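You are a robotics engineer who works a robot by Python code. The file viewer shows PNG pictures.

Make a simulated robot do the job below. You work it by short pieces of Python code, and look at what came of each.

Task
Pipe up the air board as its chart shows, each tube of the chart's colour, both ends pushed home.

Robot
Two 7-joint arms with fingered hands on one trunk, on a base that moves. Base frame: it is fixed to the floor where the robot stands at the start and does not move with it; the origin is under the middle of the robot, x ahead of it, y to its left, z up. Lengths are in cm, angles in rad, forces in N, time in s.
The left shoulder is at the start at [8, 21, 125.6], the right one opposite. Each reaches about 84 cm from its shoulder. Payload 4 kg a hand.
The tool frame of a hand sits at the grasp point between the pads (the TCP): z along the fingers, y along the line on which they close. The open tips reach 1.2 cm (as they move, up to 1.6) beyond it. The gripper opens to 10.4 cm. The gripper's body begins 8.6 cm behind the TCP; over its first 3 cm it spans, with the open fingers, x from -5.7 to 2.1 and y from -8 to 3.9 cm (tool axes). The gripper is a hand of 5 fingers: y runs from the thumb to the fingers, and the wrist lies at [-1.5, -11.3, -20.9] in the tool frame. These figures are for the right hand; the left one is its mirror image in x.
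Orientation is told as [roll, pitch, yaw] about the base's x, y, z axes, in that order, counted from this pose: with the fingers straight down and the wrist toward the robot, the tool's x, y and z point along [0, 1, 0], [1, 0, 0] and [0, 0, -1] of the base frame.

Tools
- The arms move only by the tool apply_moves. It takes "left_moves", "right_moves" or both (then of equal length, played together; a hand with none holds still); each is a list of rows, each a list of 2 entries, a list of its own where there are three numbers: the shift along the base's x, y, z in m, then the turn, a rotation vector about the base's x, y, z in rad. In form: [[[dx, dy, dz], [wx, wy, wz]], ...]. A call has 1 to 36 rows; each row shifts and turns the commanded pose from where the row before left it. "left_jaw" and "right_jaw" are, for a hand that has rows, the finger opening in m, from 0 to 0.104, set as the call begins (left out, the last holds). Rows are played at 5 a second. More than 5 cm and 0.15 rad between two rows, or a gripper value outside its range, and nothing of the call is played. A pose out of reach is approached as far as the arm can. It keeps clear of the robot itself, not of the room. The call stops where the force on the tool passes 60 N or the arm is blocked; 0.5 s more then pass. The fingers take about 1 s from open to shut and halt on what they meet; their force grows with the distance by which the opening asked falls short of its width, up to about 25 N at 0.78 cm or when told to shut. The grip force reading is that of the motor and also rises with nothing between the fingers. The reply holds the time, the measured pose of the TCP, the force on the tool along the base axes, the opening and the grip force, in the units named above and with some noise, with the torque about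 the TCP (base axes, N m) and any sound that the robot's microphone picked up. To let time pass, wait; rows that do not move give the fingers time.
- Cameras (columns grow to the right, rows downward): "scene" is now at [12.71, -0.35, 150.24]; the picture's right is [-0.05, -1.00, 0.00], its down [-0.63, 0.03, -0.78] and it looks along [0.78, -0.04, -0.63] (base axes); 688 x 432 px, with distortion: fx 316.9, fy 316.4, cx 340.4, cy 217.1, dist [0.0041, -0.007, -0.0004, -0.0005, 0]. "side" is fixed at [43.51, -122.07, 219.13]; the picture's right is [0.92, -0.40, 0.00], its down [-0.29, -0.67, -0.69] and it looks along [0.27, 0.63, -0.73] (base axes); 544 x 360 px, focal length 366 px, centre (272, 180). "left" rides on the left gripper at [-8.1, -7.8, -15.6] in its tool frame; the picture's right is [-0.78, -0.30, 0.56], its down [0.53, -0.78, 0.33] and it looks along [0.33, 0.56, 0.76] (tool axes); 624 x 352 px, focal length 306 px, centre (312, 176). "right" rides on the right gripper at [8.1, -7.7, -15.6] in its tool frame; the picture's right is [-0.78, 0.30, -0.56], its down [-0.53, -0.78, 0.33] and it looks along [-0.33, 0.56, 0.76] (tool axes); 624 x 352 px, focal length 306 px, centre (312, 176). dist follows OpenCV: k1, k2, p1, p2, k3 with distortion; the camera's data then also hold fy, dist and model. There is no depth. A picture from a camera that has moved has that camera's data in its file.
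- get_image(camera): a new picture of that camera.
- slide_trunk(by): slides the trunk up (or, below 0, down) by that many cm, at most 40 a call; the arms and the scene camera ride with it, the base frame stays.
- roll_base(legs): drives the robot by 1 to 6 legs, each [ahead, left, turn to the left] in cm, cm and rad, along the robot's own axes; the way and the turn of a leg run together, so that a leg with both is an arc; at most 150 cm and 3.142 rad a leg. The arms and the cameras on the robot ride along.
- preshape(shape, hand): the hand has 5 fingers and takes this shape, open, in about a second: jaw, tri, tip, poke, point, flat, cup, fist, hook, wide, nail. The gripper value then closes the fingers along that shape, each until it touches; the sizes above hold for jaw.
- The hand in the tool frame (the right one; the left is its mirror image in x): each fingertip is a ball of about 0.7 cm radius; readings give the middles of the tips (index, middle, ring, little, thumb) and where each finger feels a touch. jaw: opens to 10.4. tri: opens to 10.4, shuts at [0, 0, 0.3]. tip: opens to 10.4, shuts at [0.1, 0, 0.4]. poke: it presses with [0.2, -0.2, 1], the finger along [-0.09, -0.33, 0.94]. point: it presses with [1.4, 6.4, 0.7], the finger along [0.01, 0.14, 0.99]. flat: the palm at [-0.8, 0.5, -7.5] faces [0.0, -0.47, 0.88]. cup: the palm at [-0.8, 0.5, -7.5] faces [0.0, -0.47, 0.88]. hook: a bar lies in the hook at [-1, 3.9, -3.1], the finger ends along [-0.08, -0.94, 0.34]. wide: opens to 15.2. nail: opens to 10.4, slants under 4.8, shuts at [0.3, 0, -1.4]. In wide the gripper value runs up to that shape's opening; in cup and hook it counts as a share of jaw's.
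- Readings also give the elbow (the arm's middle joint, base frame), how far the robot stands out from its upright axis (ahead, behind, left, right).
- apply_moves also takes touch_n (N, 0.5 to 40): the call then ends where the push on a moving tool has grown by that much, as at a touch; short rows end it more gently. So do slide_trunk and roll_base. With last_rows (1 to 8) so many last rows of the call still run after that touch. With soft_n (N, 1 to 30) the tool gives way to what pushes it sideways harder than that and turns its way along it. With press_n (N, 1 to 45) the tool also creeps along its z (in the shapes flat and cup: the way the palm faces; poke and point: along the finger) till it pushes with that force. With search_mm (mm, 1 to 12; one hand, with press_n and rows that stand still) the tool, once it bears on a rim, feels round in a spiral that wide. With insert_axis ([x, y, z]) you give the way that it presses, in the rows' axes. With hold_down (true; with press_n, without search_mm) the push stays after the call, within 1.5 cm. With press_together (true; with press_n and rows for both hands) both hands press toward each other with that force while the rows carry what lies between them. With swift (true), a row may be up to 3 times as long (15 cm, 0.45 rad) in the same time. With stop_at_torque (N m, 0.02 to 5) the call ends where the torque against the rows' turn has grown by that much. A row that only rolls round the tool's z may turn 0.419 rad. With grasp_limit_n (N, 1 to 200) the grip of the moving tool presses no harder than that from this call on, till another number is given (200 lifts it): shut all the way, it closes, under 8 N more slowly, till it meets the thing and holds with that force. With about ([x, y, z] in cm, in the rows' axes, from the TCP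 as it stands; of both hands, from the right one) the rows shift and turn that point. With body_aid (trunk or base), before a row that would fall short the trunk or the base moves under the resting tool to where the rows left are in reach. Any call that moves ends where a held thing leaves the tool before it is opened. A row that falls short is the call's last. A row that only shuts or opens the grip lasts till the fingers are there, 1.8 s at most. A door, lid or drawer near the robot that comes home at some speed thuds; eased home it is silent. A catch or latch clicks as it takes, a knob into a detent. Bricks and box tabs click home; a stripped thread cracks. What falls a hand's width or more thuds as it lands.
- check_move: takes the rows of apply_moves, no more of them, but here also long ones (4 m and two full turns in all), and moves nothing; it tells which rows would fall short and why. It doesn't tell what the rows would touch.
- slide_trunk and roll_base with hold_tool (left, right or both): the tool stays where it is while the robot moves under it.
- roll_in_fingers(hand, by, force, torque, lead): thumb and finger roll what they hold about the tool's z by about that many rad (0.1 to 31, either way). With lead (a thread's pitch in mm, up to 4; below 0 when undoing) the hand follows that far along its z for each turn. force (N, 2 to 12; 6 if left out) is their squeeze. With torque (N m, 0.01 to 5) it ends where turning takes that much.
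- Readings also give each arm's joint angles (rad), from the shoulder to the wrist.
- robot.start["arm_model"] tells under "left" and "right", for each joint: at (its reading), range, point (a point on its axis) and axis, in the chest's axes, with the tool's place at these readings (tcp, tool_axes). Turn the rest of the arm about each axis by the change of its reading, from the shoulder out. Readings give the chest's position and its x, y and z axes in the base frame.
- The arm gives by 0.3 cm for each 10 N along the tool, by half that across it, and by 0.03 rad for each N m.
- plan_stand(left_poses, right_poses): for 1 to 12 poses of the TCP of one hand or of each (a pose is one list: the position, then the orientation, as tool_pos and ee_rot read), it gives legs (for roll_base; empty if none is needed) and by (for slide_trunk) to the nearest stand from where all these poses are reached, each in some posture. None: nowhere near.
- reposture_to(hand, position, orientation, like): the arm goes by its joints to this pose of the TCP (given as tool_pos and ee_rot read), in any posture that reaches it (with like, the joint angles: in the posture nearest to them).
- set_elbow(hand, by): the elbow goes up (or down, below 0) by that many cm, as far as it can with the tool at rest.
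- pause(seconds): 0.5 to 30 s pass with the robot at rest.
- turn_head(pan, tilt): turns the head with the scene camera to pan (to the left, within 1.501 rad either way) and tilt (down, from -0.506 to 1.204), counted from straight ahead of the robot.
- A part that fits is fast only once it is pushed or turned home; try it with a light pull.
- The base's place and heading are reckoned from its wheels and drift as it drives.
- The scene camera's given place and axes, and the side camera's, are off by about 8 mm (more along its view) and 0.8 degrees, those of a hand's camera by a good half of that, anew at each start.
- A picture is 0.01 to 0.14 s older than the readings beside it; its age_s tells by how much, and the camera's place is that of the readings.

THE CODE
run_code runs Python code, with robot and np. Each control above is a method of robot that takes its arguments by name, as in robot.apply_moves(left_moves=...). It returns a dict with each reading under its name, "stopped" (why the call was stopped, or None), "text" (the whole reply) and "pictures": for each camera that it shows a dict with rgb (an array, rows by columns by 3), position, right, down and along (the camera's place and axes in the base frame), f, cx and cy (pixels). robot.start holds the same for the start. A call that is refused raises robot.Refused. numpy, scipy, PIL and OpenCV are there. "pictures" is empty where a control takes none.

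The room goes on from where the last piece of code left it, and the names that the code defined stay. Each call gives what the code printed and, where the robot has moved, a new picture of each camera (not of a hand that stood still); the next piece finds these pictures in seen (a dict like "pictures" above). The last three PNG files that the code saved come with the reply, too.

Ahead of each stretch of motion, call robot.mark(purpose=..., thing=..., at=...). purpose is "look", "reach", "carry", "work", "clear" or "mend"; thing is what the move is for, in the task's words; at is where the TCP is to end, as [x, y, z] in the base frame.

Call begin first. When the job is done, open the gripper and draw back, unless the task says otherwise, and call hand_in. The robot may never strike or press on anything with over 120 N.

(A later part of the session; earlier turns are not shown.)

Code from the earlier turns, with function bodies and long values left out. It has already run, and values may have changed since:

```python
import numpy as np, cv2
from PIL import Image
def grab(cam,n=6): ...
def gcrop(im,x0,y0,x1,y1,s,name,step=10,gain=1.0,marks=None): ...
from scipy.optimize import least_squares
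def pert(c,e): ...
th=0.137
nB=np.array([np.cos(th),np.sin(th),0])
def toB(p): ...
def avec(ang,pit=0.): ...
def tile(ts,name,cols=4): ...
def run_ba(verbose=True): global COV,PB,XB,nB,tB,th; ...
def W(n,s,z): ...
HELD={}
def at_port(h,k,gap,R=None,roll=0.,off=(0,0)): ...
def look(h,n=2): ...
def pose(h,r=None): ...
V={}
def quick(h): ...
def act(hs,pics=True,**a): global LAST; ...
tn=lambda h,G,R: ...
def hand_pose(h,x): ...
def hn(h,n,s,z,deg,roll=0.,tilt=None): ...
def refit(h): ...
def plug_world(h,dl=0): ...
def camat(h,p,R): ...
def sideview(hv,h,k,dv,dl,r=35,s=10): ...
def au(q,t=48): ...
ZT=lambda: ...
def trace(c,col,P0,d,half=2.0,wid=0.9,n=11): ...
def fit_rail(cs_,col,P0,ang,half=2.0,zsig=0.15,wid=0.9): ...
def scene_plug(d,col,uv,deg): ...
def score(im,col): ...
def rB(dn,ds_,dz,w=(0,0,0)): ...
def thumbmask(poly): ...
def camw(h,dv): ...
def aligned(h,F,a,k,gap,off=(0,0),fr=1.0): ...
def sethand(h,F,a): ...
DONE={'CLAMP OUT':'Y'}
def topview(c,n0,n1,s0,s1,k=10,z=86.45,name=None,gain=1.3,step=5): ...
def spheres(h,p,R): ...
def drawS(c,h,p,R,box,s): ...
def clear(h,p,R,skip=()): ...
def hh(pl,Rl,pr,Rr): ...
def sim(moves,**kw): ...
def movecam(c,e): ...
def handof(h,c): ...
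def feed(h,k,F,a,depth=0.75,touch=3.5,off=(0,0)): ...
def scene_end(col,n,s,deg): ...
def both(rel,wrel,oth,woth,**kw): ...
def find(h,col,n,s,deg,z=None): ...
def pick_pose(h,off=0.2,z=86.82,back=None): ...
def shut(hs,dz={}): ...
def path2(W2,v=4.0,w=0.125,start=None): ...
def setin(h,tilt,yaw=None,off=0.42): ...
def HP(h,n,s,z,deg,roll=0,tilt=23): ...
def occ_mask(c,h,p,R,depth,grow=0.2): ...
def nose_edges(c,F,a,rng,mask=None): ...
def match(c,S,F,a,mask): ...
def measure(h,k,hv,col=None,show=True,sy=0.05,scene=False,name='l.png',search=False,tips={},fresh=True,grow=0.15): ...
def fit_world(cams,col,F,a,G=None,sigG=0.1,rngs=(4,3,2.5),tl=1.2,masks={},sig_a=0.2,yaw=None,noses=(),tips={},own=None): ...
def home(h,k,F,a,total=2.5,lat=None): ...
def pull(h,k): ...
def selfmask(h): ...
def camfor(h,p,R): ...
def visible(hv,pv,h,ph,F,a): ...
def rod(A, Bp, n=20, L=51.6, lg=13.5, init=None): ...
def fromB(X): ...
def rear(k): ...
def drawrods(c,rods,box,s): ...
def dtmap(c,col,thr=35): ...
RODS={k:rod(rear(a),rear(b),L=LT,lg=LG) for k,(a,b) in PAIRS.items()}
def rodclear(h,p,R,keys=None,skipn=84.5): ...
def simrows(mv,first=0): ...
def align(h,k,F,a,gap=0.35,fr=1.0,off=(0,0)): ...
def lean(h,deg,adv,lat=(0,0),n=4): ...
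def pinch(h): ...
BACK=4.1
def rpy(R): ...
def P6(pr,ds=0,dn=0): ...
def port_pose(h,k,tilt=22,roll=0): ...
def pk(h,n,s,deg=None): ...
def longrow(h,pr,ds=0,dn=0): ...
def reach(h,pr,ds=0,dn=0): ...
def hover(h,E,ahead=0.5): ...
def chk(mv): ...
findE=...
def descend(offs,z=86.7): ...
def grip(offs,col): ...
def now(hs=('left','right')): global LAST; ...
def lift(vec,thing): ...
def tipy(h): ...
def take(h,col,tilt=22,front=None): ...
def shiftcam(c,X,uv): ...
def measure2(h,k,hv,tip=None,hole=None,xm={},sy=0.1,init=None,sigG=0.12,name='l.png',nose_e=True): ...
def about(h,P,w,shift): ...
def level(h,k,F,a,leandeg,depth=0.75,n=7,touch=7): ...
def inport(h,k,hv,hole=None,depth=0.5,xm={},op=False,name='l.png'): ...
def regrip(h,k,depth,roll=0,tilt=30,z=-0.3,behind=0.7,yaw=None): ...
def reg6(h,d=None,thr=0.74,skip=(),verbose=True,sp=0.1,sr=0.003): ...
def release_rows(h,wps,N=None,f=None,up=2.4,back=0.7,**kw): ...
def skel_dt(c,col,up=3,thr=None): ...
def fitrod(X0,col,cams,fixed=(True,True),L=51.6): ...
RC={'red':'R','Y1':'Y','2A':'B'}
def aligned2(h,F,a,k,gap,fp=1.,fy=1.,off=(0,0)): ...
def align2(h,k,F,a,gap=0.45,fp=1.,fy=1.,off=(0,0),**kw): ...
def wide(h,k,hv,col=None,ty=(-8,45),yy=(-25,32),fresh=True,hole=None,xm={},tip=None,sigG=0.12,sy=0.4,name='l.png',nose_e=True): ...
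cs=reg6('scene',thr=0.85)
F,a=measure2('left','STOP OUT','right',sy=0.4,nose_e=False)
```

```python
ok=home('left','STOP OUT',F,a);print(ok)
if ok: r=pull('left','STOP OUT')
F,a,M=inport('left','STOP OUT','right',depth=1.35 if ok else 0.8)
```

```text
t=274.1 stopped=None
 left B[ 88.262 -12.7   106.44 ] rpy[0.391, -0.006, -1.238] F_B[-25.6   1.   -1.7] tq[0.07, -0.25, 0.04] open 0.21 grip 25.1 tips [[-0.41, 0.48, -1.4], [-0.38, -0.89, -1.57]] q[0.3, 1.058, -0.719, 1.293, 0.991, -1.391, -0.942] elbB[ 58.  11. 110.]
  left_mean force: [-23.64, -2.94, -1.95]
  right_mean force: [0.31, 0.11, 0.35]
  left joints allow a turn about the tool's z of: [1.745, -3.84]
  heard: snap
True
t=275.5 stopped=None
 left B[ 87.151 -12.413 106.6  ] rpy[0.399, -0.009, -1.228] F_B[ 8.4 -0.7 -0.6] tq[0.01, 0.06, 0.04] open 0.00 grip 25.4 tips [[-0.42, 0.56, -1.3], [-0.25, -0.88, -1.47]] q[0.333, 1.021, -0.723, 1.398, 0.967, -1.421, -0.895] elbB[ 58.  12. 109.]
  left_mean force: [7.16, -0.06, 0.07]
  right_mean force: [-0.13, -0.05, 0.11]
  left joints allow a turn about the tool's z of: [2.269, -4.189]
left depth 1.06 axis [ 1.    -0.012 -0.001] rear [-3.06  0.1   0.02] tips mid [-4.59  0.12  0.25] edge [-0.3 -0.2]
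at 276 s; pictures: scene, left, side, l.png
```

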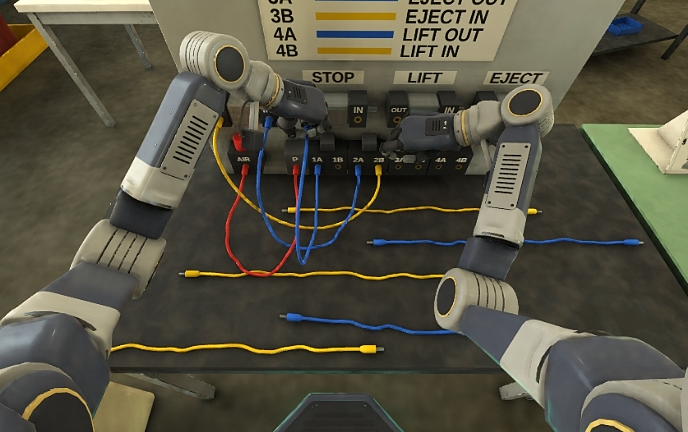

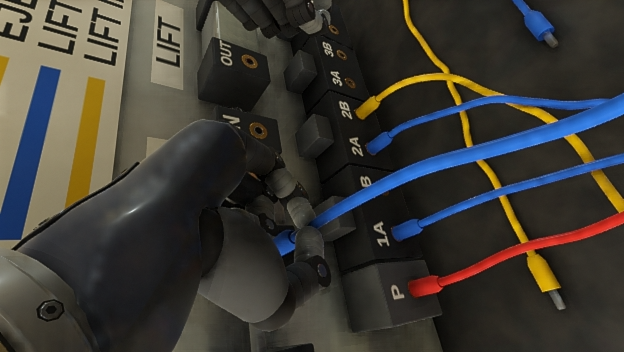

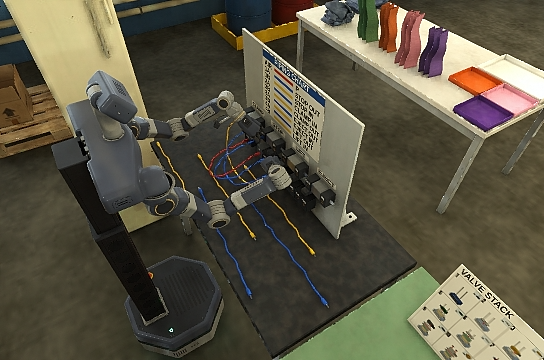

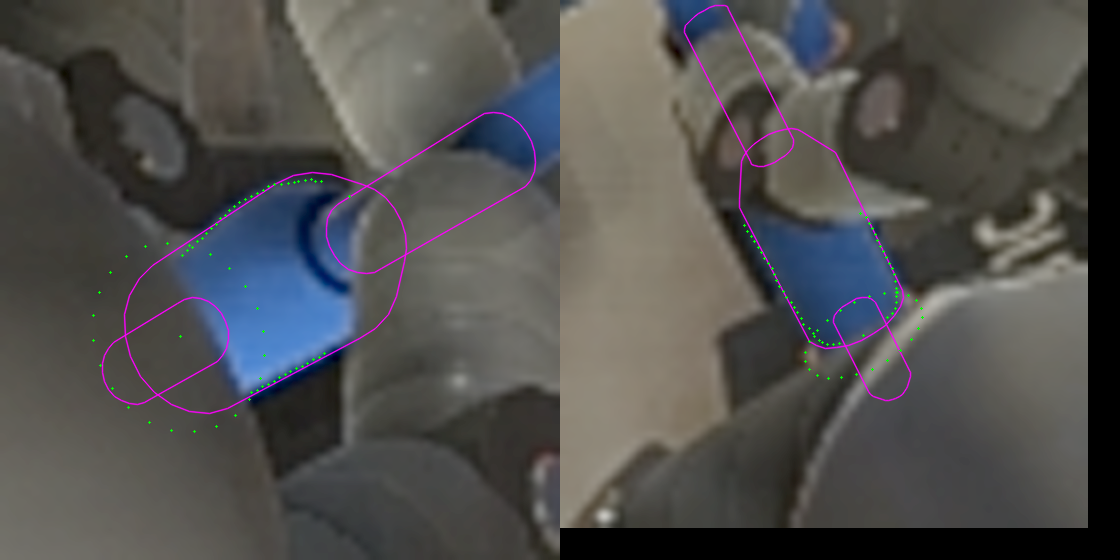

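```python
DONE['STOP OUT']='B';LIVE=['Y1','2A','red','1A'];RC['1A']='B'
def cams_now(hs=('left','right')):
    global cs
    V['scene']=grab('scene',6);cs=reg6('scene',thr=0.85);o=[cs,pert(grab('side',6),PB['E']['side'])]
    for h in hs: V[h]=look(h,2);o.append(reg6(h,verbose=False))
    return o
def refit_rods(keys,cams,box=(190,90,480,300),sbox=(190,110,310,230)):
    cols=[(255,0,255),(0,255,0),(0,255,255),(255,255,255),(255,128,0)]
    for k_ in keys: RODS[k_]=fitrod(RODS[k_],RC[k_],cams);print(k_,RODS[k_].round(1)[2:-2:2].tolist())
    rods=[(RODS[k_],cols[i%5]) for i,k_ in enumerate(LIVE)]
    tile([drawrods(cams[0],rods,box,3),drawrods(cams[1],rods,sbox,5)],'a.png')
C=cams_now();refit_rods(['1A','red'],C)
EL=scene_end('Y',66.5,12.1,90)
ER=(W(66.2,-46.1,PB['zt']),th+np.radians(-90))
for h_,E_ in(('left',EL),('right',ER)):
    G=toB(E_[0]-avec(E_[1])*BACK);pp=HP(h_,G[0],G[1],86.8,np.degrees(E_[1]-th),tilt=25);print(h_,rodclear(h_,*pp),reach(h_,pp)[:80])
```

```text
scene reg 7 rings 0 plugs dB [ 0.   -0.01  0.01] mrad [ 0.9 -0.3  0. ]
1A [[82.6, -12.6, 107.2], [77.4, -12.3, 106.1], [72.4, -11.7, 104.1], [68.1, -11.3, 100.9], [65.7, -11.3, 96.2], [67.7, -12.3, 91.7], [72.7, -13.1, 90.0], [77.8, -13.7, 91.0], [82.8, -13.7, 93.1]]
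red [[82.9, 3.9, 92.8], [77.8, 5.4, 91.4], [72.8, 5.5, 89.3], [68.6, 2.8, 87.4], [66.2, -1.8, 86.9], [68.3, -6.5, 87.8], [72.5, -9.1, 89.9], [77.6, -9.5, 91.9], [82.8, -9.2, 93.6]]
scene: front [66.46 13.49 86.74] heading 90.3 rms 0.20 neck [66.48  9.39 86.74]
left {'Y1': 10.0, '2A': 10.0, 'red': 2.2, '1A': 8.0} every row is in reach
right {'Y1': 16.4, '2A': 18.4, 'red': 22.9, '1A': 16.4} every row is in reach
at 276 s; pictures: scene, side, a.png
```

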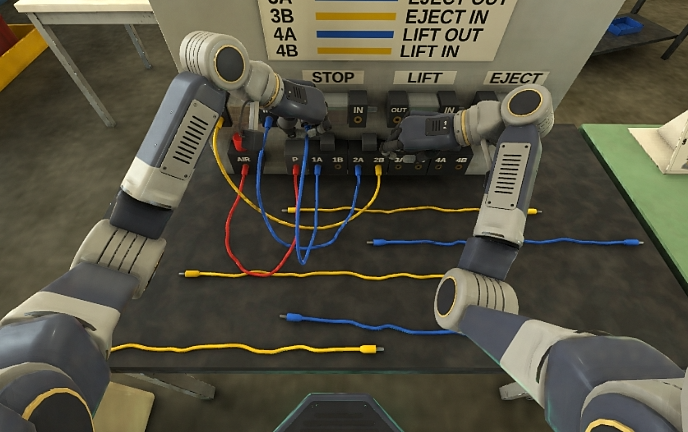

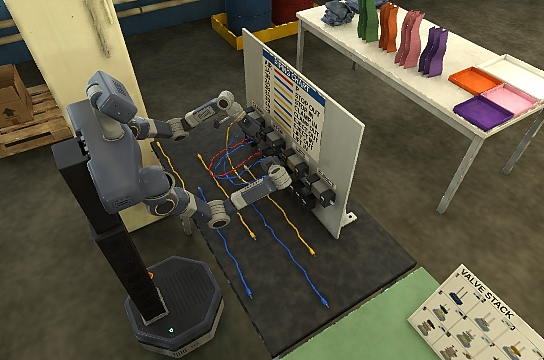

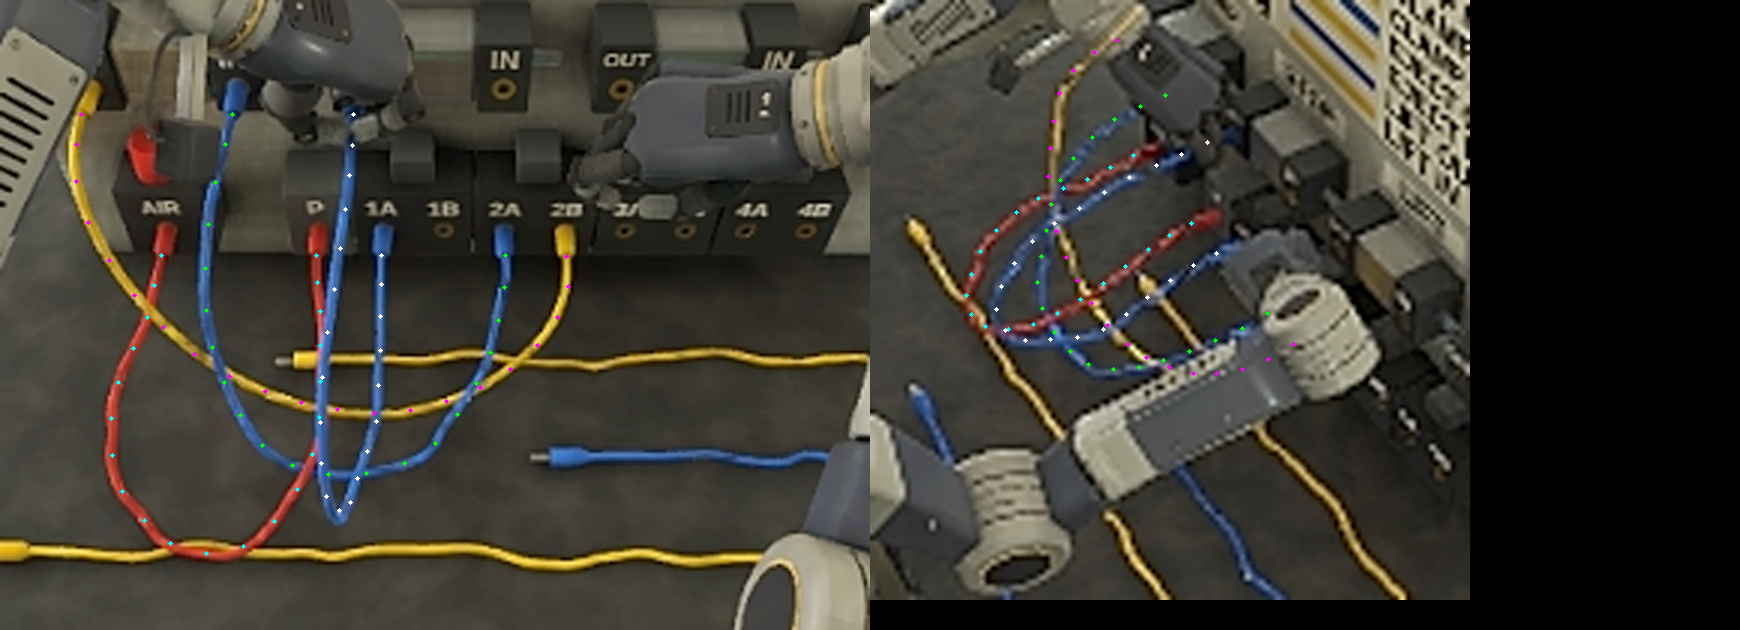

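```python
def rodocc(c,pts,keys=None,mrg=0.25):
    o=[]
    for X in pts:
        d=X-c['position'];L=np.linalg.norm(d);d=d/L;m=9
        for k_ in keys or LIVE:
            Y=RODS[k_];t=np.linspace(0,1,5)[:-1,None,None];Y=fromB((Y[:-1]*(1-t)+Y[1:]*t).reshape(-1,3))-c['position'];u=Y@d;sel=(u>2)&(u<L-0.5)
            if sel.any(): m=min(m,(np.linalg.norm(Y[sel]-u[sel,None]*d,axis=1)-0.3).min())
        o.append(m)
    return np.array(o)
k='1B'
for ro in (0,10,20,30):
    ph=port_pose('right',k,20,ro);print(ro,clear('right',*ph).round(1),rodclear('right',*ph))
ph=port_pose('right',k,20,15);pr=(ph[0]-nB*1.8,ph[1]);P0=PB['ports'][k];Fq=P0-nB*1.9
res_=[]
import itertools
for n_,s_,z_,hd,ro,ti in itertools.product((68,74,80),(-4,0,4),(104,108,112),(-20,0,20),(-45,-30,-15),(25,)):
    pv=HP('left',n_,s_,z_,hd,ro,ti)
    rc=min(rodclear('left',*pv).values())
    if rc<2.5 or clear('left',*pv).min()<3: continue
    # held plug vs rods
    nose_=W(n_,s_,z_)+avec(th+np.radians(hd))*np.array([[2],[4],[5.5]])
    if min(np.linalg.norm(nose_[:,None]-fromB(RODS[q])[None],axis=2).min() for q in LIVE)<2.5: continue
    v=visible('left',pv,'right',pr,Fq,nB)
    if sum(v[0][:4])<4: continue
    c=camfor('left',*pv);ro_=rodocc(c,[P0,Fq+nB*0.7,Fq-nB*1.2]).min()
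    res_.append((sum(v[0]),round(ro_,1),(n_,s_,z_,hd,ro,ti),v[1],v[2],rc,round(hh(*pv,*pr),1)))
res_.sort(key=lambda x:(-x[0],-min(x[1],0.8)))
for x in res_[:30]:print(x)
```

```text
0 [-0.  14.9 16.5  0.9  1.7  4.9  7.2 20.4  5.4 11.1  1.4 17.1  5.5  1.4  4.7] {'Y1': 5.5, '2A': 1.3, 'red': 5.2, '1A': 1.3}
10 [ 0.2 15.3 16.9  0.9  1.9  4.9  7.2 21.4  4.7 12.2  1.1 17.5  6.1  1.8  5.6] {'Y1': 4.6, '2A': 0.8, 'red': 5.8, '1A': 1.6}
20 [ 0.1 15.9 17.4  0.9  2.2  4.9  7.  22.3  3.9 13.2  1.  18.   6.6  2.   6.6] {'Y1': 3.6, '2A': 0.5, 'red': 6.4, '1A': 1.9}
30 [ 0.1 16.4 18.   0.9  2.8  4.9  6.7 22.6  3.2 14.1  1.  18.6  6.8  2.2  7.7] {'Y1': 2.7, '2A': -0.1, 'red': 6.9, '1A': 2.2}
(5, np.float64(1.1), (74, 4, 108, -20, -45, 25), array([353., 302.]), 'dist 47 elev 22 az 31', 6.2, np.float64(22.2))
(5, np.float64(1.3), (80, 0, 112, -20, -45, 25), array([405., 312.]), 'dist 43 elev 29 az 26', 4.4, np.float64(19.0))
(5, np.float64(0.9), (80, 4, 112, -20, -45, 25), array([403., 293.]), 'dist 46 elev 27 az 24', 4.4, np.float64(22.3))
(5, np.float64(1.3), (80, 4, 112, -20, -30, 25), array([379., 250.]), 'dist 47 elev 31 az 25', 5.1, np.float64(21.9))
(5, np.float64(0.6), (74, 4, 112, -20, -45, 25), array([375., 319.]), 'dist 49 elev 27 az 31', 8.2, np.float64(23.8))
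(5, np.float64(0.2), (80, 0, 112, -20, -30, 25), array([385., 268.]), 'dist 44 elev 34 az 27', 5.0, np.float64(18.7))
(5, np.float64(0.1), (80, -4, 112, -20, -45, 25), array([408., 336.]), 'dist 40 elev 32 az 29', 4.6, np.float64(15.9))
(5, np.float64(0.1), (80, 4, 112, 0, -45, 25), array([442., 244.]), 'dist 45 elev 29 az 32', 4.9, np.float64(22.1))
(5, np.float64(-0.1), (74, 4, 112, -20, -30, 25), array([357., 278.]), 'dist 50 elev 31 az 32', 8.7, np.float64(23.6))
(5, np.float64(-0.3), (80, 4, 112, 0, -30, 25), array([408., 200.]), 'dist 46 elev 33 az 33', 5.2, np.float64(21.6))
(4, np.float64(1.1), (68, 0, 112, -20, -30, 25), array([339., 325.]), 'dist 50 elev 34 az 41', 13.0, np.float64(23.5))
(4, np.float64(1.1), (74, 4, 108, 0, -15, 25), array([329., 181.]), 'dist 48 elev 33 az 41', 6.7, np.float64(21.0))
(4, np.float64(0.8), (74, 4, 112, 0, -30, 25), array([383., 222.]), 'dist 49 elev 33 az 40', 8.9, np.float64(23.2))
(4, np.float64(1.1), (80, 4, 112, 20, -45, 25), array([491., 200.]), 'dist 43 elev 33 az 41', 5.1, np.float64(22.0))
(4, np.float64(0.4), (74, 0, 108, -20, -45, 25), array([351., 322.]), 'dist 44 elev 24 az 34', 5.5, np.float64(18.8))
(4, np.float64(0.2), (74, -4, 108, -20, -30, 25), array([340., 309.]), 'dist 42 elev 32 az 38', 5.3, np.float64(15.6))
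(4, np.float64(0.2), (80, 4, 112, -20, -15, 25), array([351., 215.]), 'dist 48 elev 35 az 26', 5.2, np.float64(21.5))
(4, np.float64(0.1), (74, 4, 108, 0, -30, 25), array([361., 211.]), 'dist 48 elev 28 az 40', 6.6, np.float64(21.4))
(4, np.float64(0.1), (74, 4, 112, 0, -45, 25), array([412., 264.]), 'dist 49 elev 29 az 39', 8.8, np.float64(23.7))
(4, np.float64(0.0), (68, 0, 104, -20, -45, 25), array([301., 331.]), 'dist 47 elev 18 az 40', 8.8, np.float64(20.9))
(4, np.float64(-0.1), (68, 4, 112, -20, -45, 25), array([350., 344.]), 'dist 52 elev 27 az 37', 13.0, np.float64(26.4))
(4, np.float64(-0.1), (68, 4, 112, -20, -30, 25), array([337., 304.]), 'dist 53 elev 31 az 38', 13.3, np.float64(26.3))
(4, np.float64(-0.1), (74, -4, 108, -20, -45, 25), array([348., 345.]), 'dist 41 elev 27 az 37', 4.8, np.float64(15.7))
(4, np.float64(-0.2), (68, 0, 108, -20, -45, 25), array([324., 348.]), 'dist 48 elev 24 az 40', 10.6, np.float64(21.9))
(4, np.float64(-0.2), (74, 0, 112, -20, -45, 25), array([375., 340.]), 'dist 46 elev 29 az 34', 7.9, np.float64(20.7))
(4, np.float64(-0.2), (74, 0, 112, -20, -30, 25), array([361., 298.]), 'dist 47 elev 34 az 35', 8.3, np.float64(20.5))
(4, np.float64(-0.2), (74, 4, 112, -20, -15, 25), array([334., 245.]), 'dist 50 elev 35 az 33', 8.9, np.float64(23.2))
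(4, np.float64(-0.2), (80, -4, 112, -20, -30, 25), array([392., 289.]), 'dist 41 elev 37 az 30', 4.9, np.float64(15.7))
(4, np.float64(-0.3), (68, 4, 108, -20, -45, 25), array([328., 327.]), 'dist 51 elev 22 az 37', 11.1, np.float64(24.9))
(4, np.float64(-0.3), (74, 4, 108, 0, -45, 25), array([390., 248.]), 'dist 47 elev 24 az 39', 6.5, np.float64(21.9))
at 276 s; pictures: none, as the robot has not moved
```

```python
hl=hover('left',EL);hr=hover('right',ER)
mv=both('left',[HP('left',80,-5,113,25,0,25),HP('left',70,8,104,65,0,25),hl],'right',[HP('right',74,-39,99,-45,8,24),hr],v=3.5,w=0.11)
simrows(mv,first=3)
```

```text
left board 0.7 table 4.5 plugs 0.4 rods {'Y1': (6.4, 10), '2A': (6.1, 4), 'red': (4.3, 17), '1A': (2.9, 3)} step 3.9 0.105
right board 4.3 table 4.4 plugs 10.2 rods {'Y1': (10.9, 3), '2A': (13.6, 3), 'red': (24.2, 3), '1A': (17.5, 17)} step 1.8 0.097
hands 11.9; 18 rows: every row is in reach
at 276 s; pictures: scene, side
```

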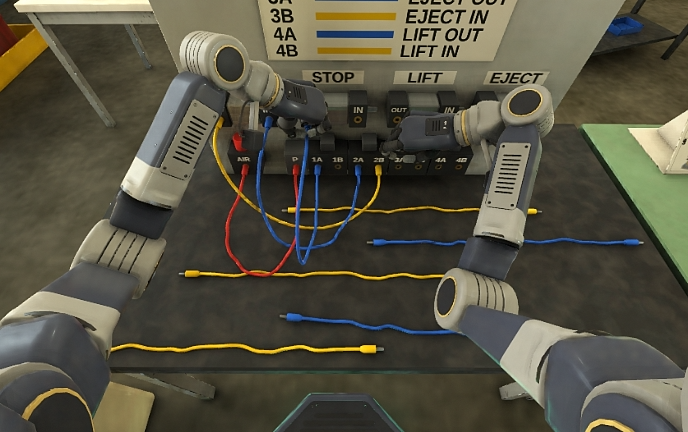

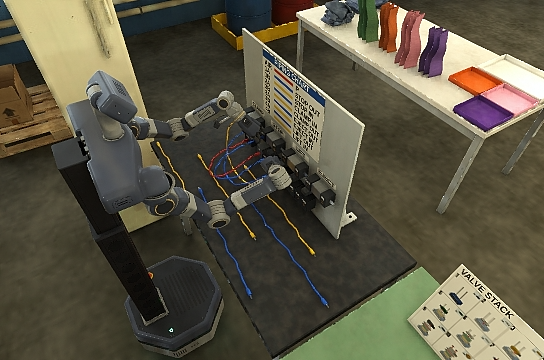

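```python
robot.mark(purpose='reach',thing='yellow tube for 1B and STOP IN',at=hl[0].round(1).tolist())
r=act(['left','right'],**mv,left_jaw=0.013)
ims=findE('left','Y',EL)+findE('right','Y',ER)
tile(ims,'l.png',cols=4)
V['scene']=grab('scene',6);Image.fromarray(gcrop(V['scene']['rgb'],200,85,400,185,6,None,gain=1.3)).save('a.png')
```

```text
t=279.5 stopped=None
 left B[66.961 10.816 90.27 ] rpy[0.441, 0.005, 0.141] F_B[-0.4 -0.7 -0.3] tq[0.01, 0.02, 0.01] open 1.38 grip 0.1 tips [[-0.31, 1.38, -1.32], [-0.2, -1.43, -1.56]] q[1.117, -0.241, -0.927, 2.1, -0.38, -1.204, -0.429] elbB[29. -5. 98.]
 right B[ 66.352 -43.425  90.26 ] rpy[-0.439, 0.001, 0.14] F_B[ 0.6 -0.2  0.8] tq[0.04, -0.03, 0.03] open 1.40 grip 0.0 tips [[0.27, 1.39, -1.37], [0.19, -1.35, -1.46]] q[-0.325, -0.143, 0.119, 2.105, -0.469, -1.37, 0.014] elbB[ 29. -42.  97.]
  left joints allow a turn about the tool's z of: [4.189, -1.571]
  right joints allow a turn about the tool's z of: [1.396, -1.222]
left no ports
left neck [66.44  9.45 86.74] heading 89.8 rms 0.25 edge -0.15 n=163
right reg 2 rings 0 plugs dB [-0.04  0.01  0.  ] mrad [ 0.1 -0.5 -0.7]
right neck [ 66.03 -42.33  86.74] heading -89.8 rms 0.24 edge -0.15 n=156
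at 280 s; pictures: scene, right, left, side, l.png, a.png
```

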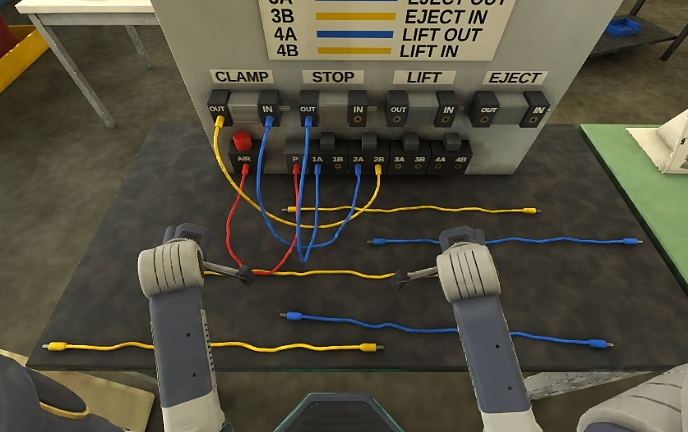

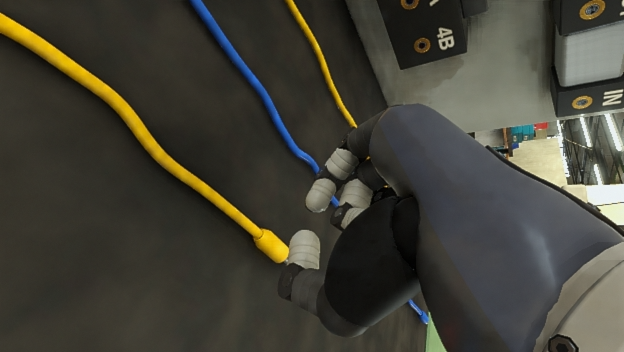

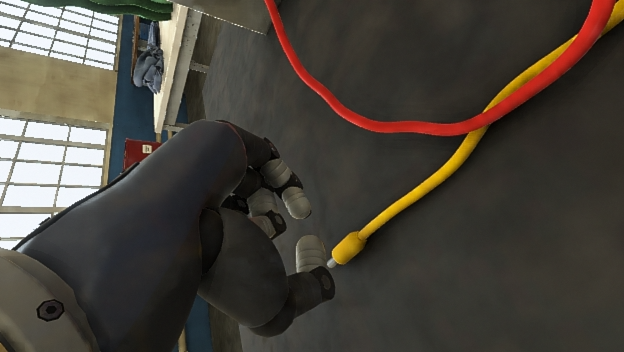

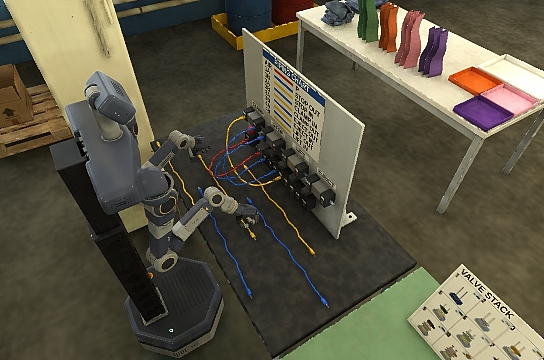

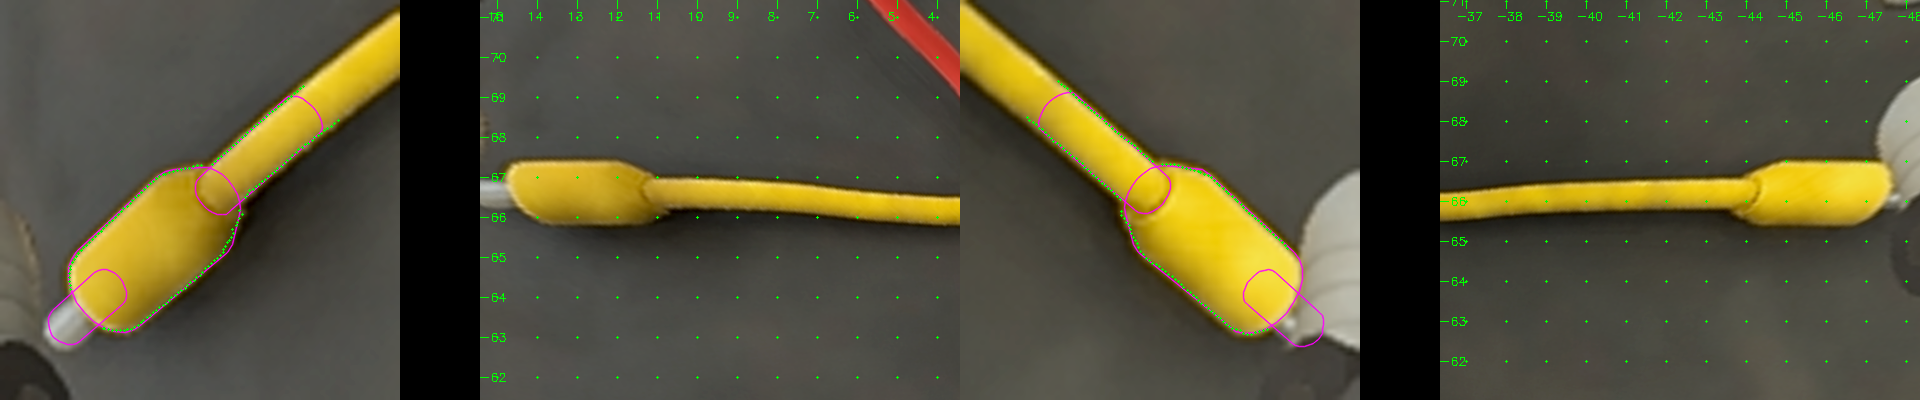

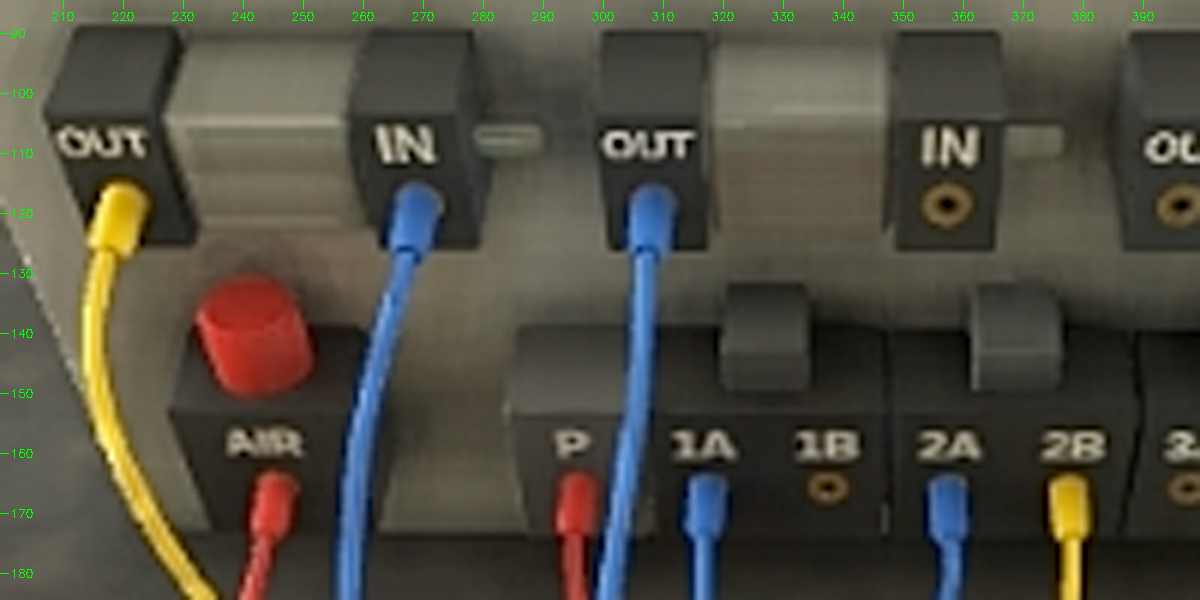

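```python
robot.mark(purpose='reach',thing='yellow tube for 1B and STOP IN',at=pick_pose('right')[0].round(1).tolist())
print(grip({'left':0.15,'right':0.15},'Y'))
```

```text
span start 54.3 max 54.3 end 53.4
t=280.9 stopped=None
 left B[66.402  9.925 85.55 ] rpy[0.439, -0.005, 0.14] F_B[0.9 0.4 3.6] tq[-0.05, -0.05, 0.01] open 1.34 grip 0.1 tips [[-0.26, 1.43, -1.43], [-0.2, -1.43, -1.56]] q[1.068, -0.365, -0.808, 1.995, -0.41, -0.977, -0.45] elbB[27. -8. 98.]
 right B[ 66.532 -43.37   85.59 ] rpy[-0.44, -0.002, 0.141] F_B[-0.5 -0.3  5.1] tq[0.07, -0.02, 0.03] open 1.40 grip 0.0 tips [[0.38, 1.27, -1.37], [0.19, -1.35, -1.46]] q[-0.323, -0.202, 0.108, 1.981, -0.496, -1.208, 0.113] elbB[ 27. -42.  97.]
  left_touch: [[-0.71, 0.9, -0.69], None, None, None, None]
  right_touch: [[0.65, 0.89, -0.8], None, None, None, [0.75, -0.92, -0.74]]
  left joints allow a turn about the tool's z of: [4.189, -1.745]
  right joints allow a turn about the tool's z of: [1.571, -1.571]
left [[67.78, 9.2, 86.91], [64.91, 9.19, 87.04]] [-0.35 -0.26  0.19]
right [[67.92, -42.3, 86.64], [65.3, -42.44, 86.8]] [ 0.24 -0.11  0.06]
t=282.4 stopped=None
 left B[66.443  9.929 85.58 ] rpy[0.438, -0.006, 0.14] F_B[ 0.5 -1.2  2.6] tq[-0.06, 0.02, 0.02] open 0.11 grip 7.3 tips [[-0.41, 0.63, -1.41], [-0.34, -0.93, -1.46]] q[1.068, -0.363, -0.81, 1.997, -0.41, -0.979, -0.45] elbB[27. -8. 99.]
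 right B[ 66.509 -43.387  85.77 ] rpy[-0.439, -0.002, 0.141] F_B[ 1.2 -1.4  5. ] tq[0.06, -0.01, -0.03] open 0.05 grip 6.5 tips [[0.53, 0.65, -1.26], [0.29, -0.89, -1.49]] q[-0.323, -0.202, 0.108, 1.986, -0.494, -1.213, 0.112] elbB[ 27. -42.  97.]
  left_mean force: [1.15, -0.05, 4.14]
  left_touch: [[-0.84, 0.19, -0.67], None, None, None, [-0.78, -0.52, -0.78]]
  right_mean force: [1.3, 0.13, 4.67]
  right_touch: [[0.75, 1.05, -0.65], None, None, None, None]
  left joints allow a turn about the tool's z of: [4.189, -1.745]
  right joints allow a turn about the tool's z of: [1.571, -1.571]
left [[67.01, 9.08, 86.86], [65.45, 9.12, 86.93]]
right [[67.15, -42.19, 86.62], [65.61, -42.32, 86.93]]
left in hand: tilt,yaw [18.6 -0.6] y,off,front,edge [-0.06  0.33  4.12 -0.2 ]
right in hand: tilt,yaw [23.1 -3.5] y,off,front,edge [-0.09  0.34  4.1  -0.16]
True
at 283 s; pictures: scene, right, left, side
```

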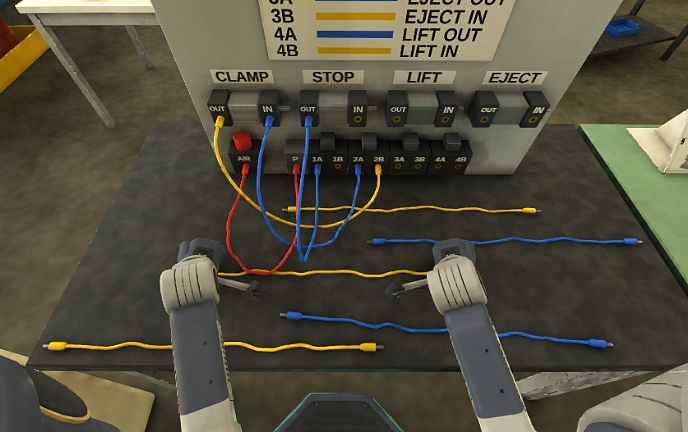

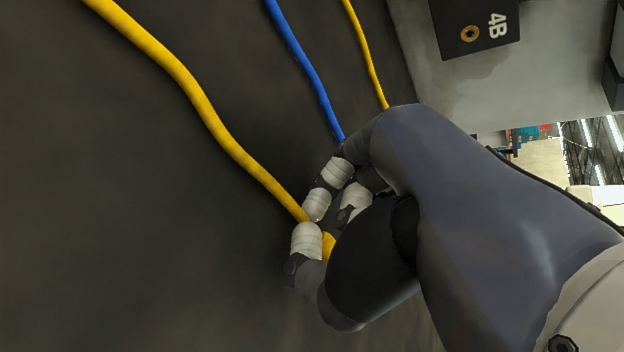

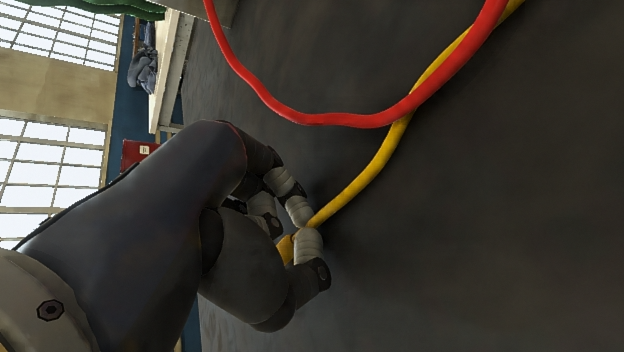

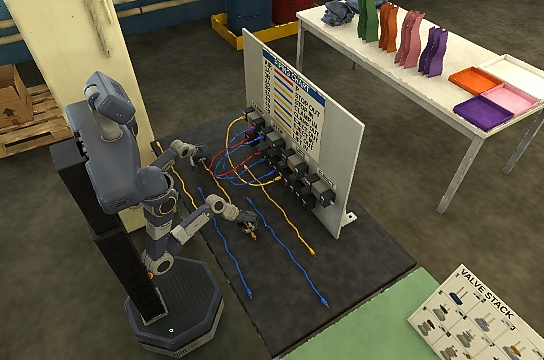

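```python
def lift(vec,thing,lim=25):
    a={}
    for h,(dn,ds_,dz) in vec.items():
        a[h+'_moves']=[rB(0,0,0.6),rB(dn*0.2,ds_*0.15,0.9),rB(dn*0.45,ds_*0.4,(dz-1.5)/2),rB(dn*0.35,ds_*0.45,(dz-1.5)/2)]
    t=chk(a)
    if 'every row' not in t: print(t);return
    h=list(vec)[-1];robot.mark(purpose='carry',thing=thing,at=(pose(h)[0]+fromB(vec[h])[0]).round(1).tolist())
    r=act(list(vec),**a,grasp_limit_n=lim)
    tile([take(h,HELD[h]['col']) for h in vec]+[gcrop(V[h]['rgb'],250,170,370,290,4,None,gain=1.5) for h in vec],'l.png')
lift({'left':(-4.5,-0.5,6.5),'right':(-4,0.6,6.5)},'yellow tube for 1B and STOP IN')
```

```text
t=284.2 stopped=None
 left B[62.048  9.768 91.87 ] rpy[0.438, -0.003, 0.14] F_B[0.1 0.1 0.3] tq[0.0, -0.01, 0.0] open 0.01 grip 11.3 tips [[-0.45, 0.57, -1.32], [-0.21, -0.94, -1.48]] q[1.018, -0.476, -0.759, 2.274, -0.403, -1.134, -0.572] elbB[ 25. -10. 100.]
 right B[ 62.169 -42.728  92.13 ] rpy[-0.437, 0.002, 0.142] F_B[ 0.8  0.4 -0.6] tq[-0.03, 0.0, -0.01] open 0.03 grip 11.8 tips [[0.53, 0.65, -1.26], [0.24, -0.85, -1.41]] q[-0.344, -0.262, 0.054, 2.255, -0.511, -1.433, 0.065] elbB[ 25. -43.  98.]
  left joints allow a turn about the tool's z of: [1.222, 0.0]
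  right joints allow a turn about the tool's z of: [1.047, -1.047]
left in hand: tilt,yaw [15.   4.4] y,off,front,edge [-0.11  0.37  4.   -0.24]
right in hand: tilt,yaw [26.4 -2.4] y,off,front,edge [-0.1   0.37  4.39 -0.64]
at 286 s; pictures: scene, right, left, side, l.png
```

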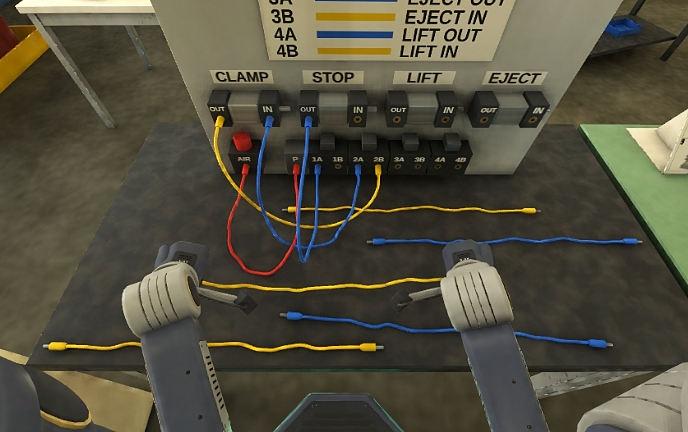

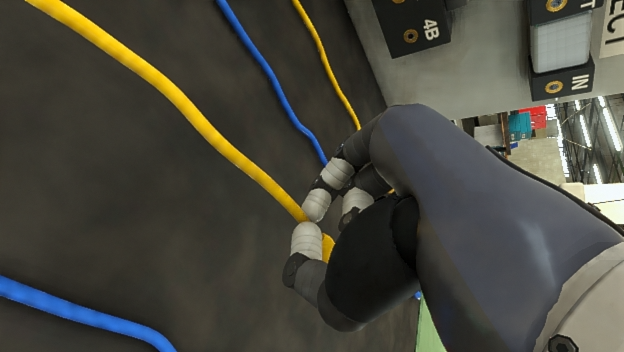

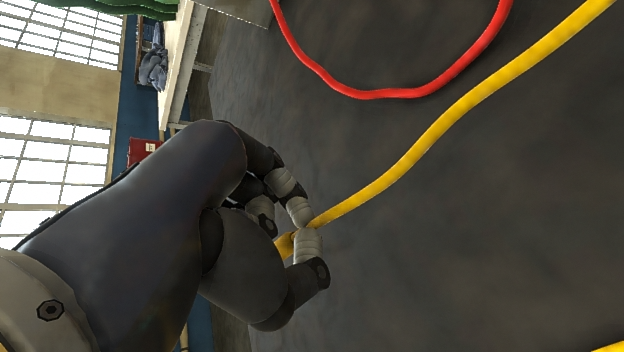

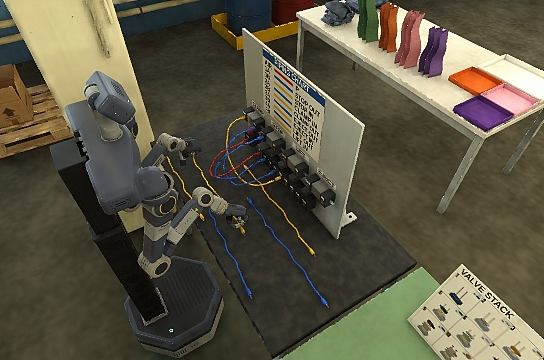

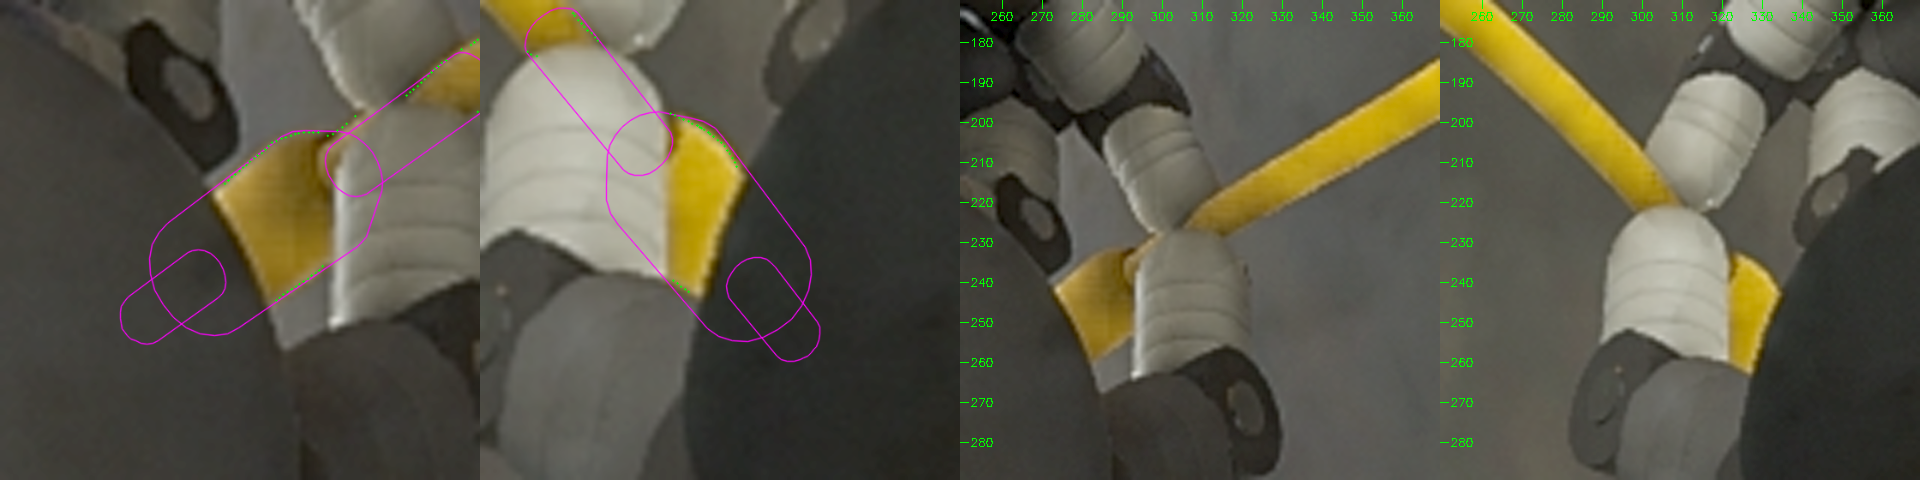

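```python
def rod2(A,da,Bp,db,n=20,L=51.6,lg=13.5,init=None):
    A=np.array(A,float);Bp=np.array(Bp,float);l=L/n;t=np.linspace(0,1,n+1)[:,None];da=np.array(da,float);db=np.array(db,float)
    X0=A+(Bp-A)*t+np.sin(np.pi*t)**0.7*(-(da+db)*8+[0,0,-4]) if init is None else init
    def full(x): return np.vstack([A+da*l,A,x.reshape(-1,3),Bp,Bp+db*l])
    def res(x):
        X=full(x);d=np.diff(X,axis=0);k=np.diff(d,axis=0)/l**1.5
        return np.r_[k.ravel(),(np.linalg.norm(d,axis=1)-l)*3,np.sqrt(2*l/lg**3*(X[2:-2,2]-60)),np.minimum(X[2:-2,2]-86.35,0)*1.0]
    return full(least_squares(res,X0[1:-1].ravel()).x)[1:-1]
hd_=lambda d:np.array([np.cos(np.radians(d)),np.sin(np.radians(d)),0])
HELD['right']['x'][4]=4.15;setin('right',24,yaw=-3,off=0.38)
k='1B';pr=at_port('right',k,2.0,roll=np.radians(12));ph=at_port('right',k,-1.4,roll=np.radians(12));print(clear('right',*ph).round(1),rodclear('right',*ph))
P0=PB['ports'][k];Fq=P0-nB*1.9;pr2=at_port('right',k,0.5,roll=np.radians(12))
for q in [(76,2,110,-8,-25),(77,1,110,-10,-30),(74,2,108,-5,-25),(78,2,111,-12,-32),(75,3,107,-8,-25),(73,0,107,-10,-25),(76,3,109,-15,-28)]:
    pv=HP('left',*q,24);c=camfor('left',*pv);X=rod2(rear(k),[1,0,0],np.array(q[:3])+hd_(q[3])*1.4,hd_(q[3]))
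    i=np.argmin(abs(X[:,1]+11.5))
    print(q,visible('left',pv,'right',pr2,Fq,nB),rodocc(c,[P0,Fq+nB*0.7,Fq-nB*1.2]).round(1),min(rodclear('left',*pv).values()),'cross',X[i].round(1),reach('left',pv)[:25])
```

```text
[ 1.2 15.8 17.4  1.8  2.7  5.8  7.5 22.   4.8 12.6  1.4 18.   6.7  2.4  5.7] {'Y1': 4.4, '2A': 0.8, 'red': 6.2, '1A': 2.0}
(76, 2, 110, -8, -25) ([1, 1, 1, 1, 1, 0], array([357., 230.]), 'dist 47 elev 33 az 36') [0.  0.3 0.9] 6.2 cross [ 72.3 -12.   89.5] every row is in reach
(77, 1, 110, -10, -30) ([1, 1, 1, 1, 1, 0], array([368., 247.]), 'dist 45 elev 32 az 34') [ 0.1 -0.2  0.3] 5.2 cross [ 72.4 -12.1  89.3] every row is in reach
(74, 2, 108, -5, -25) ([1, 1, 1, 1, 1, 0], array([342., 225.]), 'dist 47 elev 31 az 39') [0.4 0.8 1.4] 6.6 cross [ 70.3 -11.2  88.6] every row is in reach
(78, 2, 111, -12, -32) ([1, 1, 1, 1, 1, 1], array([378., 251.]), 'dist 46 elev 31 az 31') [ 0.8  0.4 -0.1] 5.2 cross [ 72.6 -11.3  90. ] every row is in reach
(75, 3, 107, -8, -25) ([1, 1, 1, 1, 1, 0], array([336., 222.]), 'dist 46 elev 28 az 36') [ 0.2 -0.1  0.3] 5.1 cross [ 70.6 -10.7  88.2] every row is in reach
(73, 0, 107, -10, -25) ([0, 0, 1, 1, 1, 0], array([328., 250.]), 'dist 45 elev 30 az 40') [0.5 0.9 1.5] 6.6 cross [ 70.2 -12.   87.6] every row is in reach
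(76, 3, 109, -15, -28) ([1, 1, 1, 1, 1, 1], array([348., 248.]), 'dist 47 elev 29 az 32') [1.  0.7 0.1] 5.3 cross [ 72.6 -11.6  89.2] every row is in reach
at 286 s; pictures: scene, side
```

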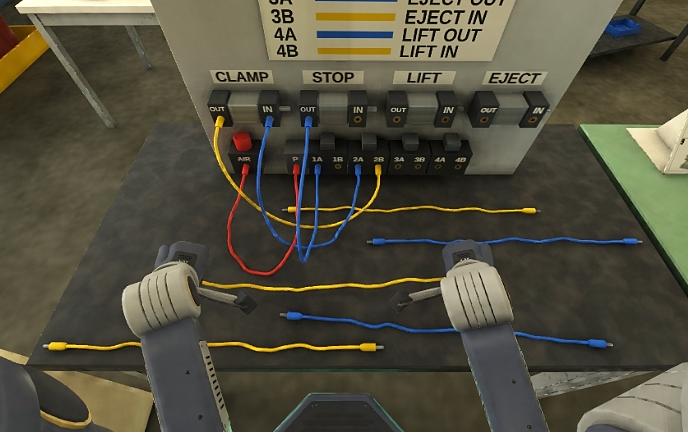

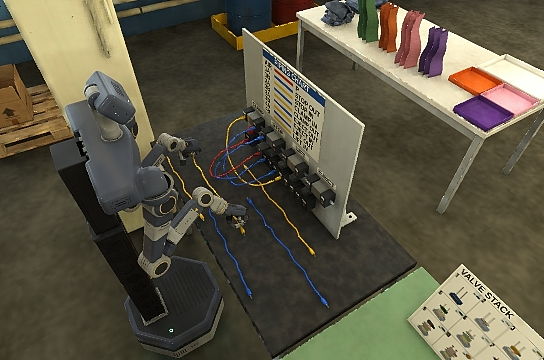

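```python
res_=[]
for q in itertools.product((65,68),(-1,2,5),(102,105,108),(-25,-15,-5),(-35,-25,-15)):
    pv=HP('left',*q,24);v=visible('left',pv,'right',pr2,Fq,nB)
    if sum(v[0][:4])<4 or v[1][1]>325: continue
    c=camfor('left',*pv);ro_=rodocc(c,[P0,Fq+nB*0.7,Fq-nB*1.2]).min()
    if ro_<0.5: continue
    res_.append((sum(v[0]),round(float(ro_),1),q,v[1].tolist(),v[2],min(rodclear('left',*pv).values())))
res_.sort(key=lambda x:(-x[0],abs(x[2][3])+abs(x[2][4])))
for x in res_[:14]:
    q=x[2];X=rod2(rear(k),[1,0,0],np.array(q[:3])+hd_(q[3])*1.4,hd_(q[3]));i=np.argmin(abs(X[:,1]+11.5));print(x,X[i].round(1))
```

```text
(5, 1.0, (68, -1, 108, -15, -35), [322.0, 315.0], 'dist 48 elev 28 az 43', 10.4) [ 69.7 -12.2  88.3]
at 286 s; pictures: none, as the robot has not moved
```

```python
pv=HP('left',74,2,108,-5,-25,24)
W2={'left':[HP('left',62,7.5,102,62,0,27),HP('left',66,4.5,108,22,-14,27),pv],
    'right':[HP('right',63,-36,102,-60,0,28),HP('right',75,-22.5,101.5,-15,6,27),pr]}
mv=path2(W2,v=3.3,w=0.105);simrows(mv)
```

```text
span start 52.6 max 52.6 end 25.5
left board 13.5 table 7.3 plugs 11.8 rods {'Y1': (6.6, 18), '2A': (7.4, 18), 'red': (8.6, 0), '1A': (11.7, 18)} step 2.1 0.105
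right board 4.4 table 7.5 plugs 4.5 rods {'Y1': (4.1, 18), '2A': (1.3, 18), 'red': (6.1, 18), '1A': (2.3, 18)} step 2.9 0.105
hands 18.5; 19 rows: every row is in reach
at 286 s; pictures: scene, side
```

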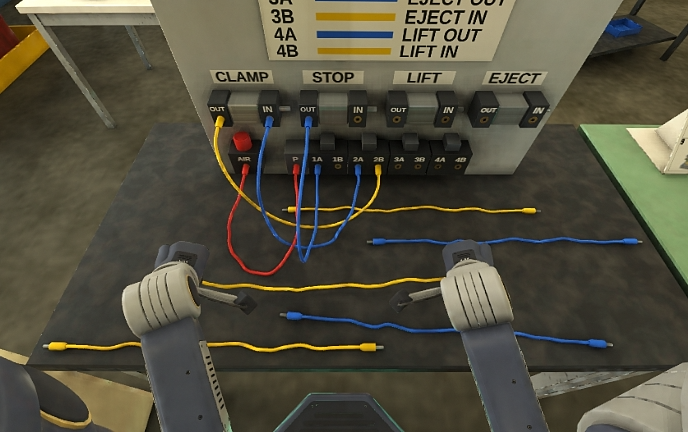

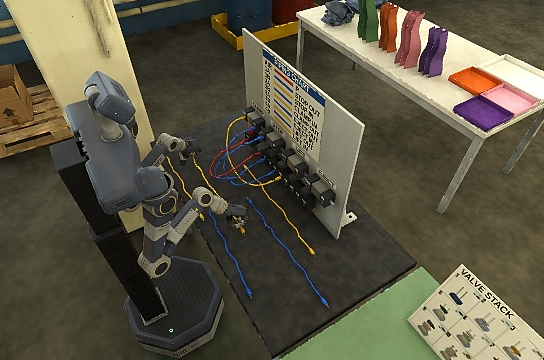

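```python
robot.mark(purpose='carry',thing='yellow tube to 1B',at=pr[0].round(1).tolist())
r=act(['left','right'],**mv)
F,a=wide('right','1B','left',sy=0.25)
reg6('right',skip=('1B',));reg6('left');
```

```text
t=290.2 stopped=None
 left B[ 74.835   1.078 107.18 ] rpy[0.417, -0.44, -1.52] F_B[ 0.1 -0.1  0. ] tq[0.02, 0.01, 0.02] open 0.01 grip 11.2 tips [[-0.45, 0.57, -1.32], [-0.23, -0.91, -1.47]] q[0.866, 0.702, -0.548, 1.58, 1.592, -1.731, -1.408] elbB[ 45.  17. 102.]
 right B[ 84.267 -18.068  93.19 ] rpy[-0.428, -0.215, 1.768] F_B[-0.5 -0.7 -0.3] tq[-0.05, -0.01, -0.01] open 0.03 grip 11.1 tips [[0.7, 0.58, -1.33], [0.41, -0.93, -1.4]] q[-0.236, 0.597, 0.15, 1.253, 0.756, -1.386, -1.604] elbB[ 49. -36. 100.]
  left joints allow a turn about the tool's z of: [2.094, -2.618]
  right joints allow a turn about the tool's z of: [4.538, -2.094]
search [[6.2, 28.0, -1.0, 4.0], [6.2, 25.0, -1.0, 4.0], [6.2, 28.0, -4.0, 4.0]]
right nose-port [-2.04  0.49 -0.38] axis [ 0.997  0.058 -0.058] sd [0.06 0.06 0.04] edge [-0.2 -0.2] behind 3.89 tilt 27.6 yaw -0.6 Gres [0.02 0.03 0.03]
right reg 0 rings 4 plugs dB [ 0.02 -0.09 -0.  ] mrad [3.9 0.9 1.3]
left reg 1 rings 2 plugs dB [0.02 0.03 0.02] mrad [ 0.  -1.   1.1]
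at 291 s; pictures: scene, right, left, side, l.png
```

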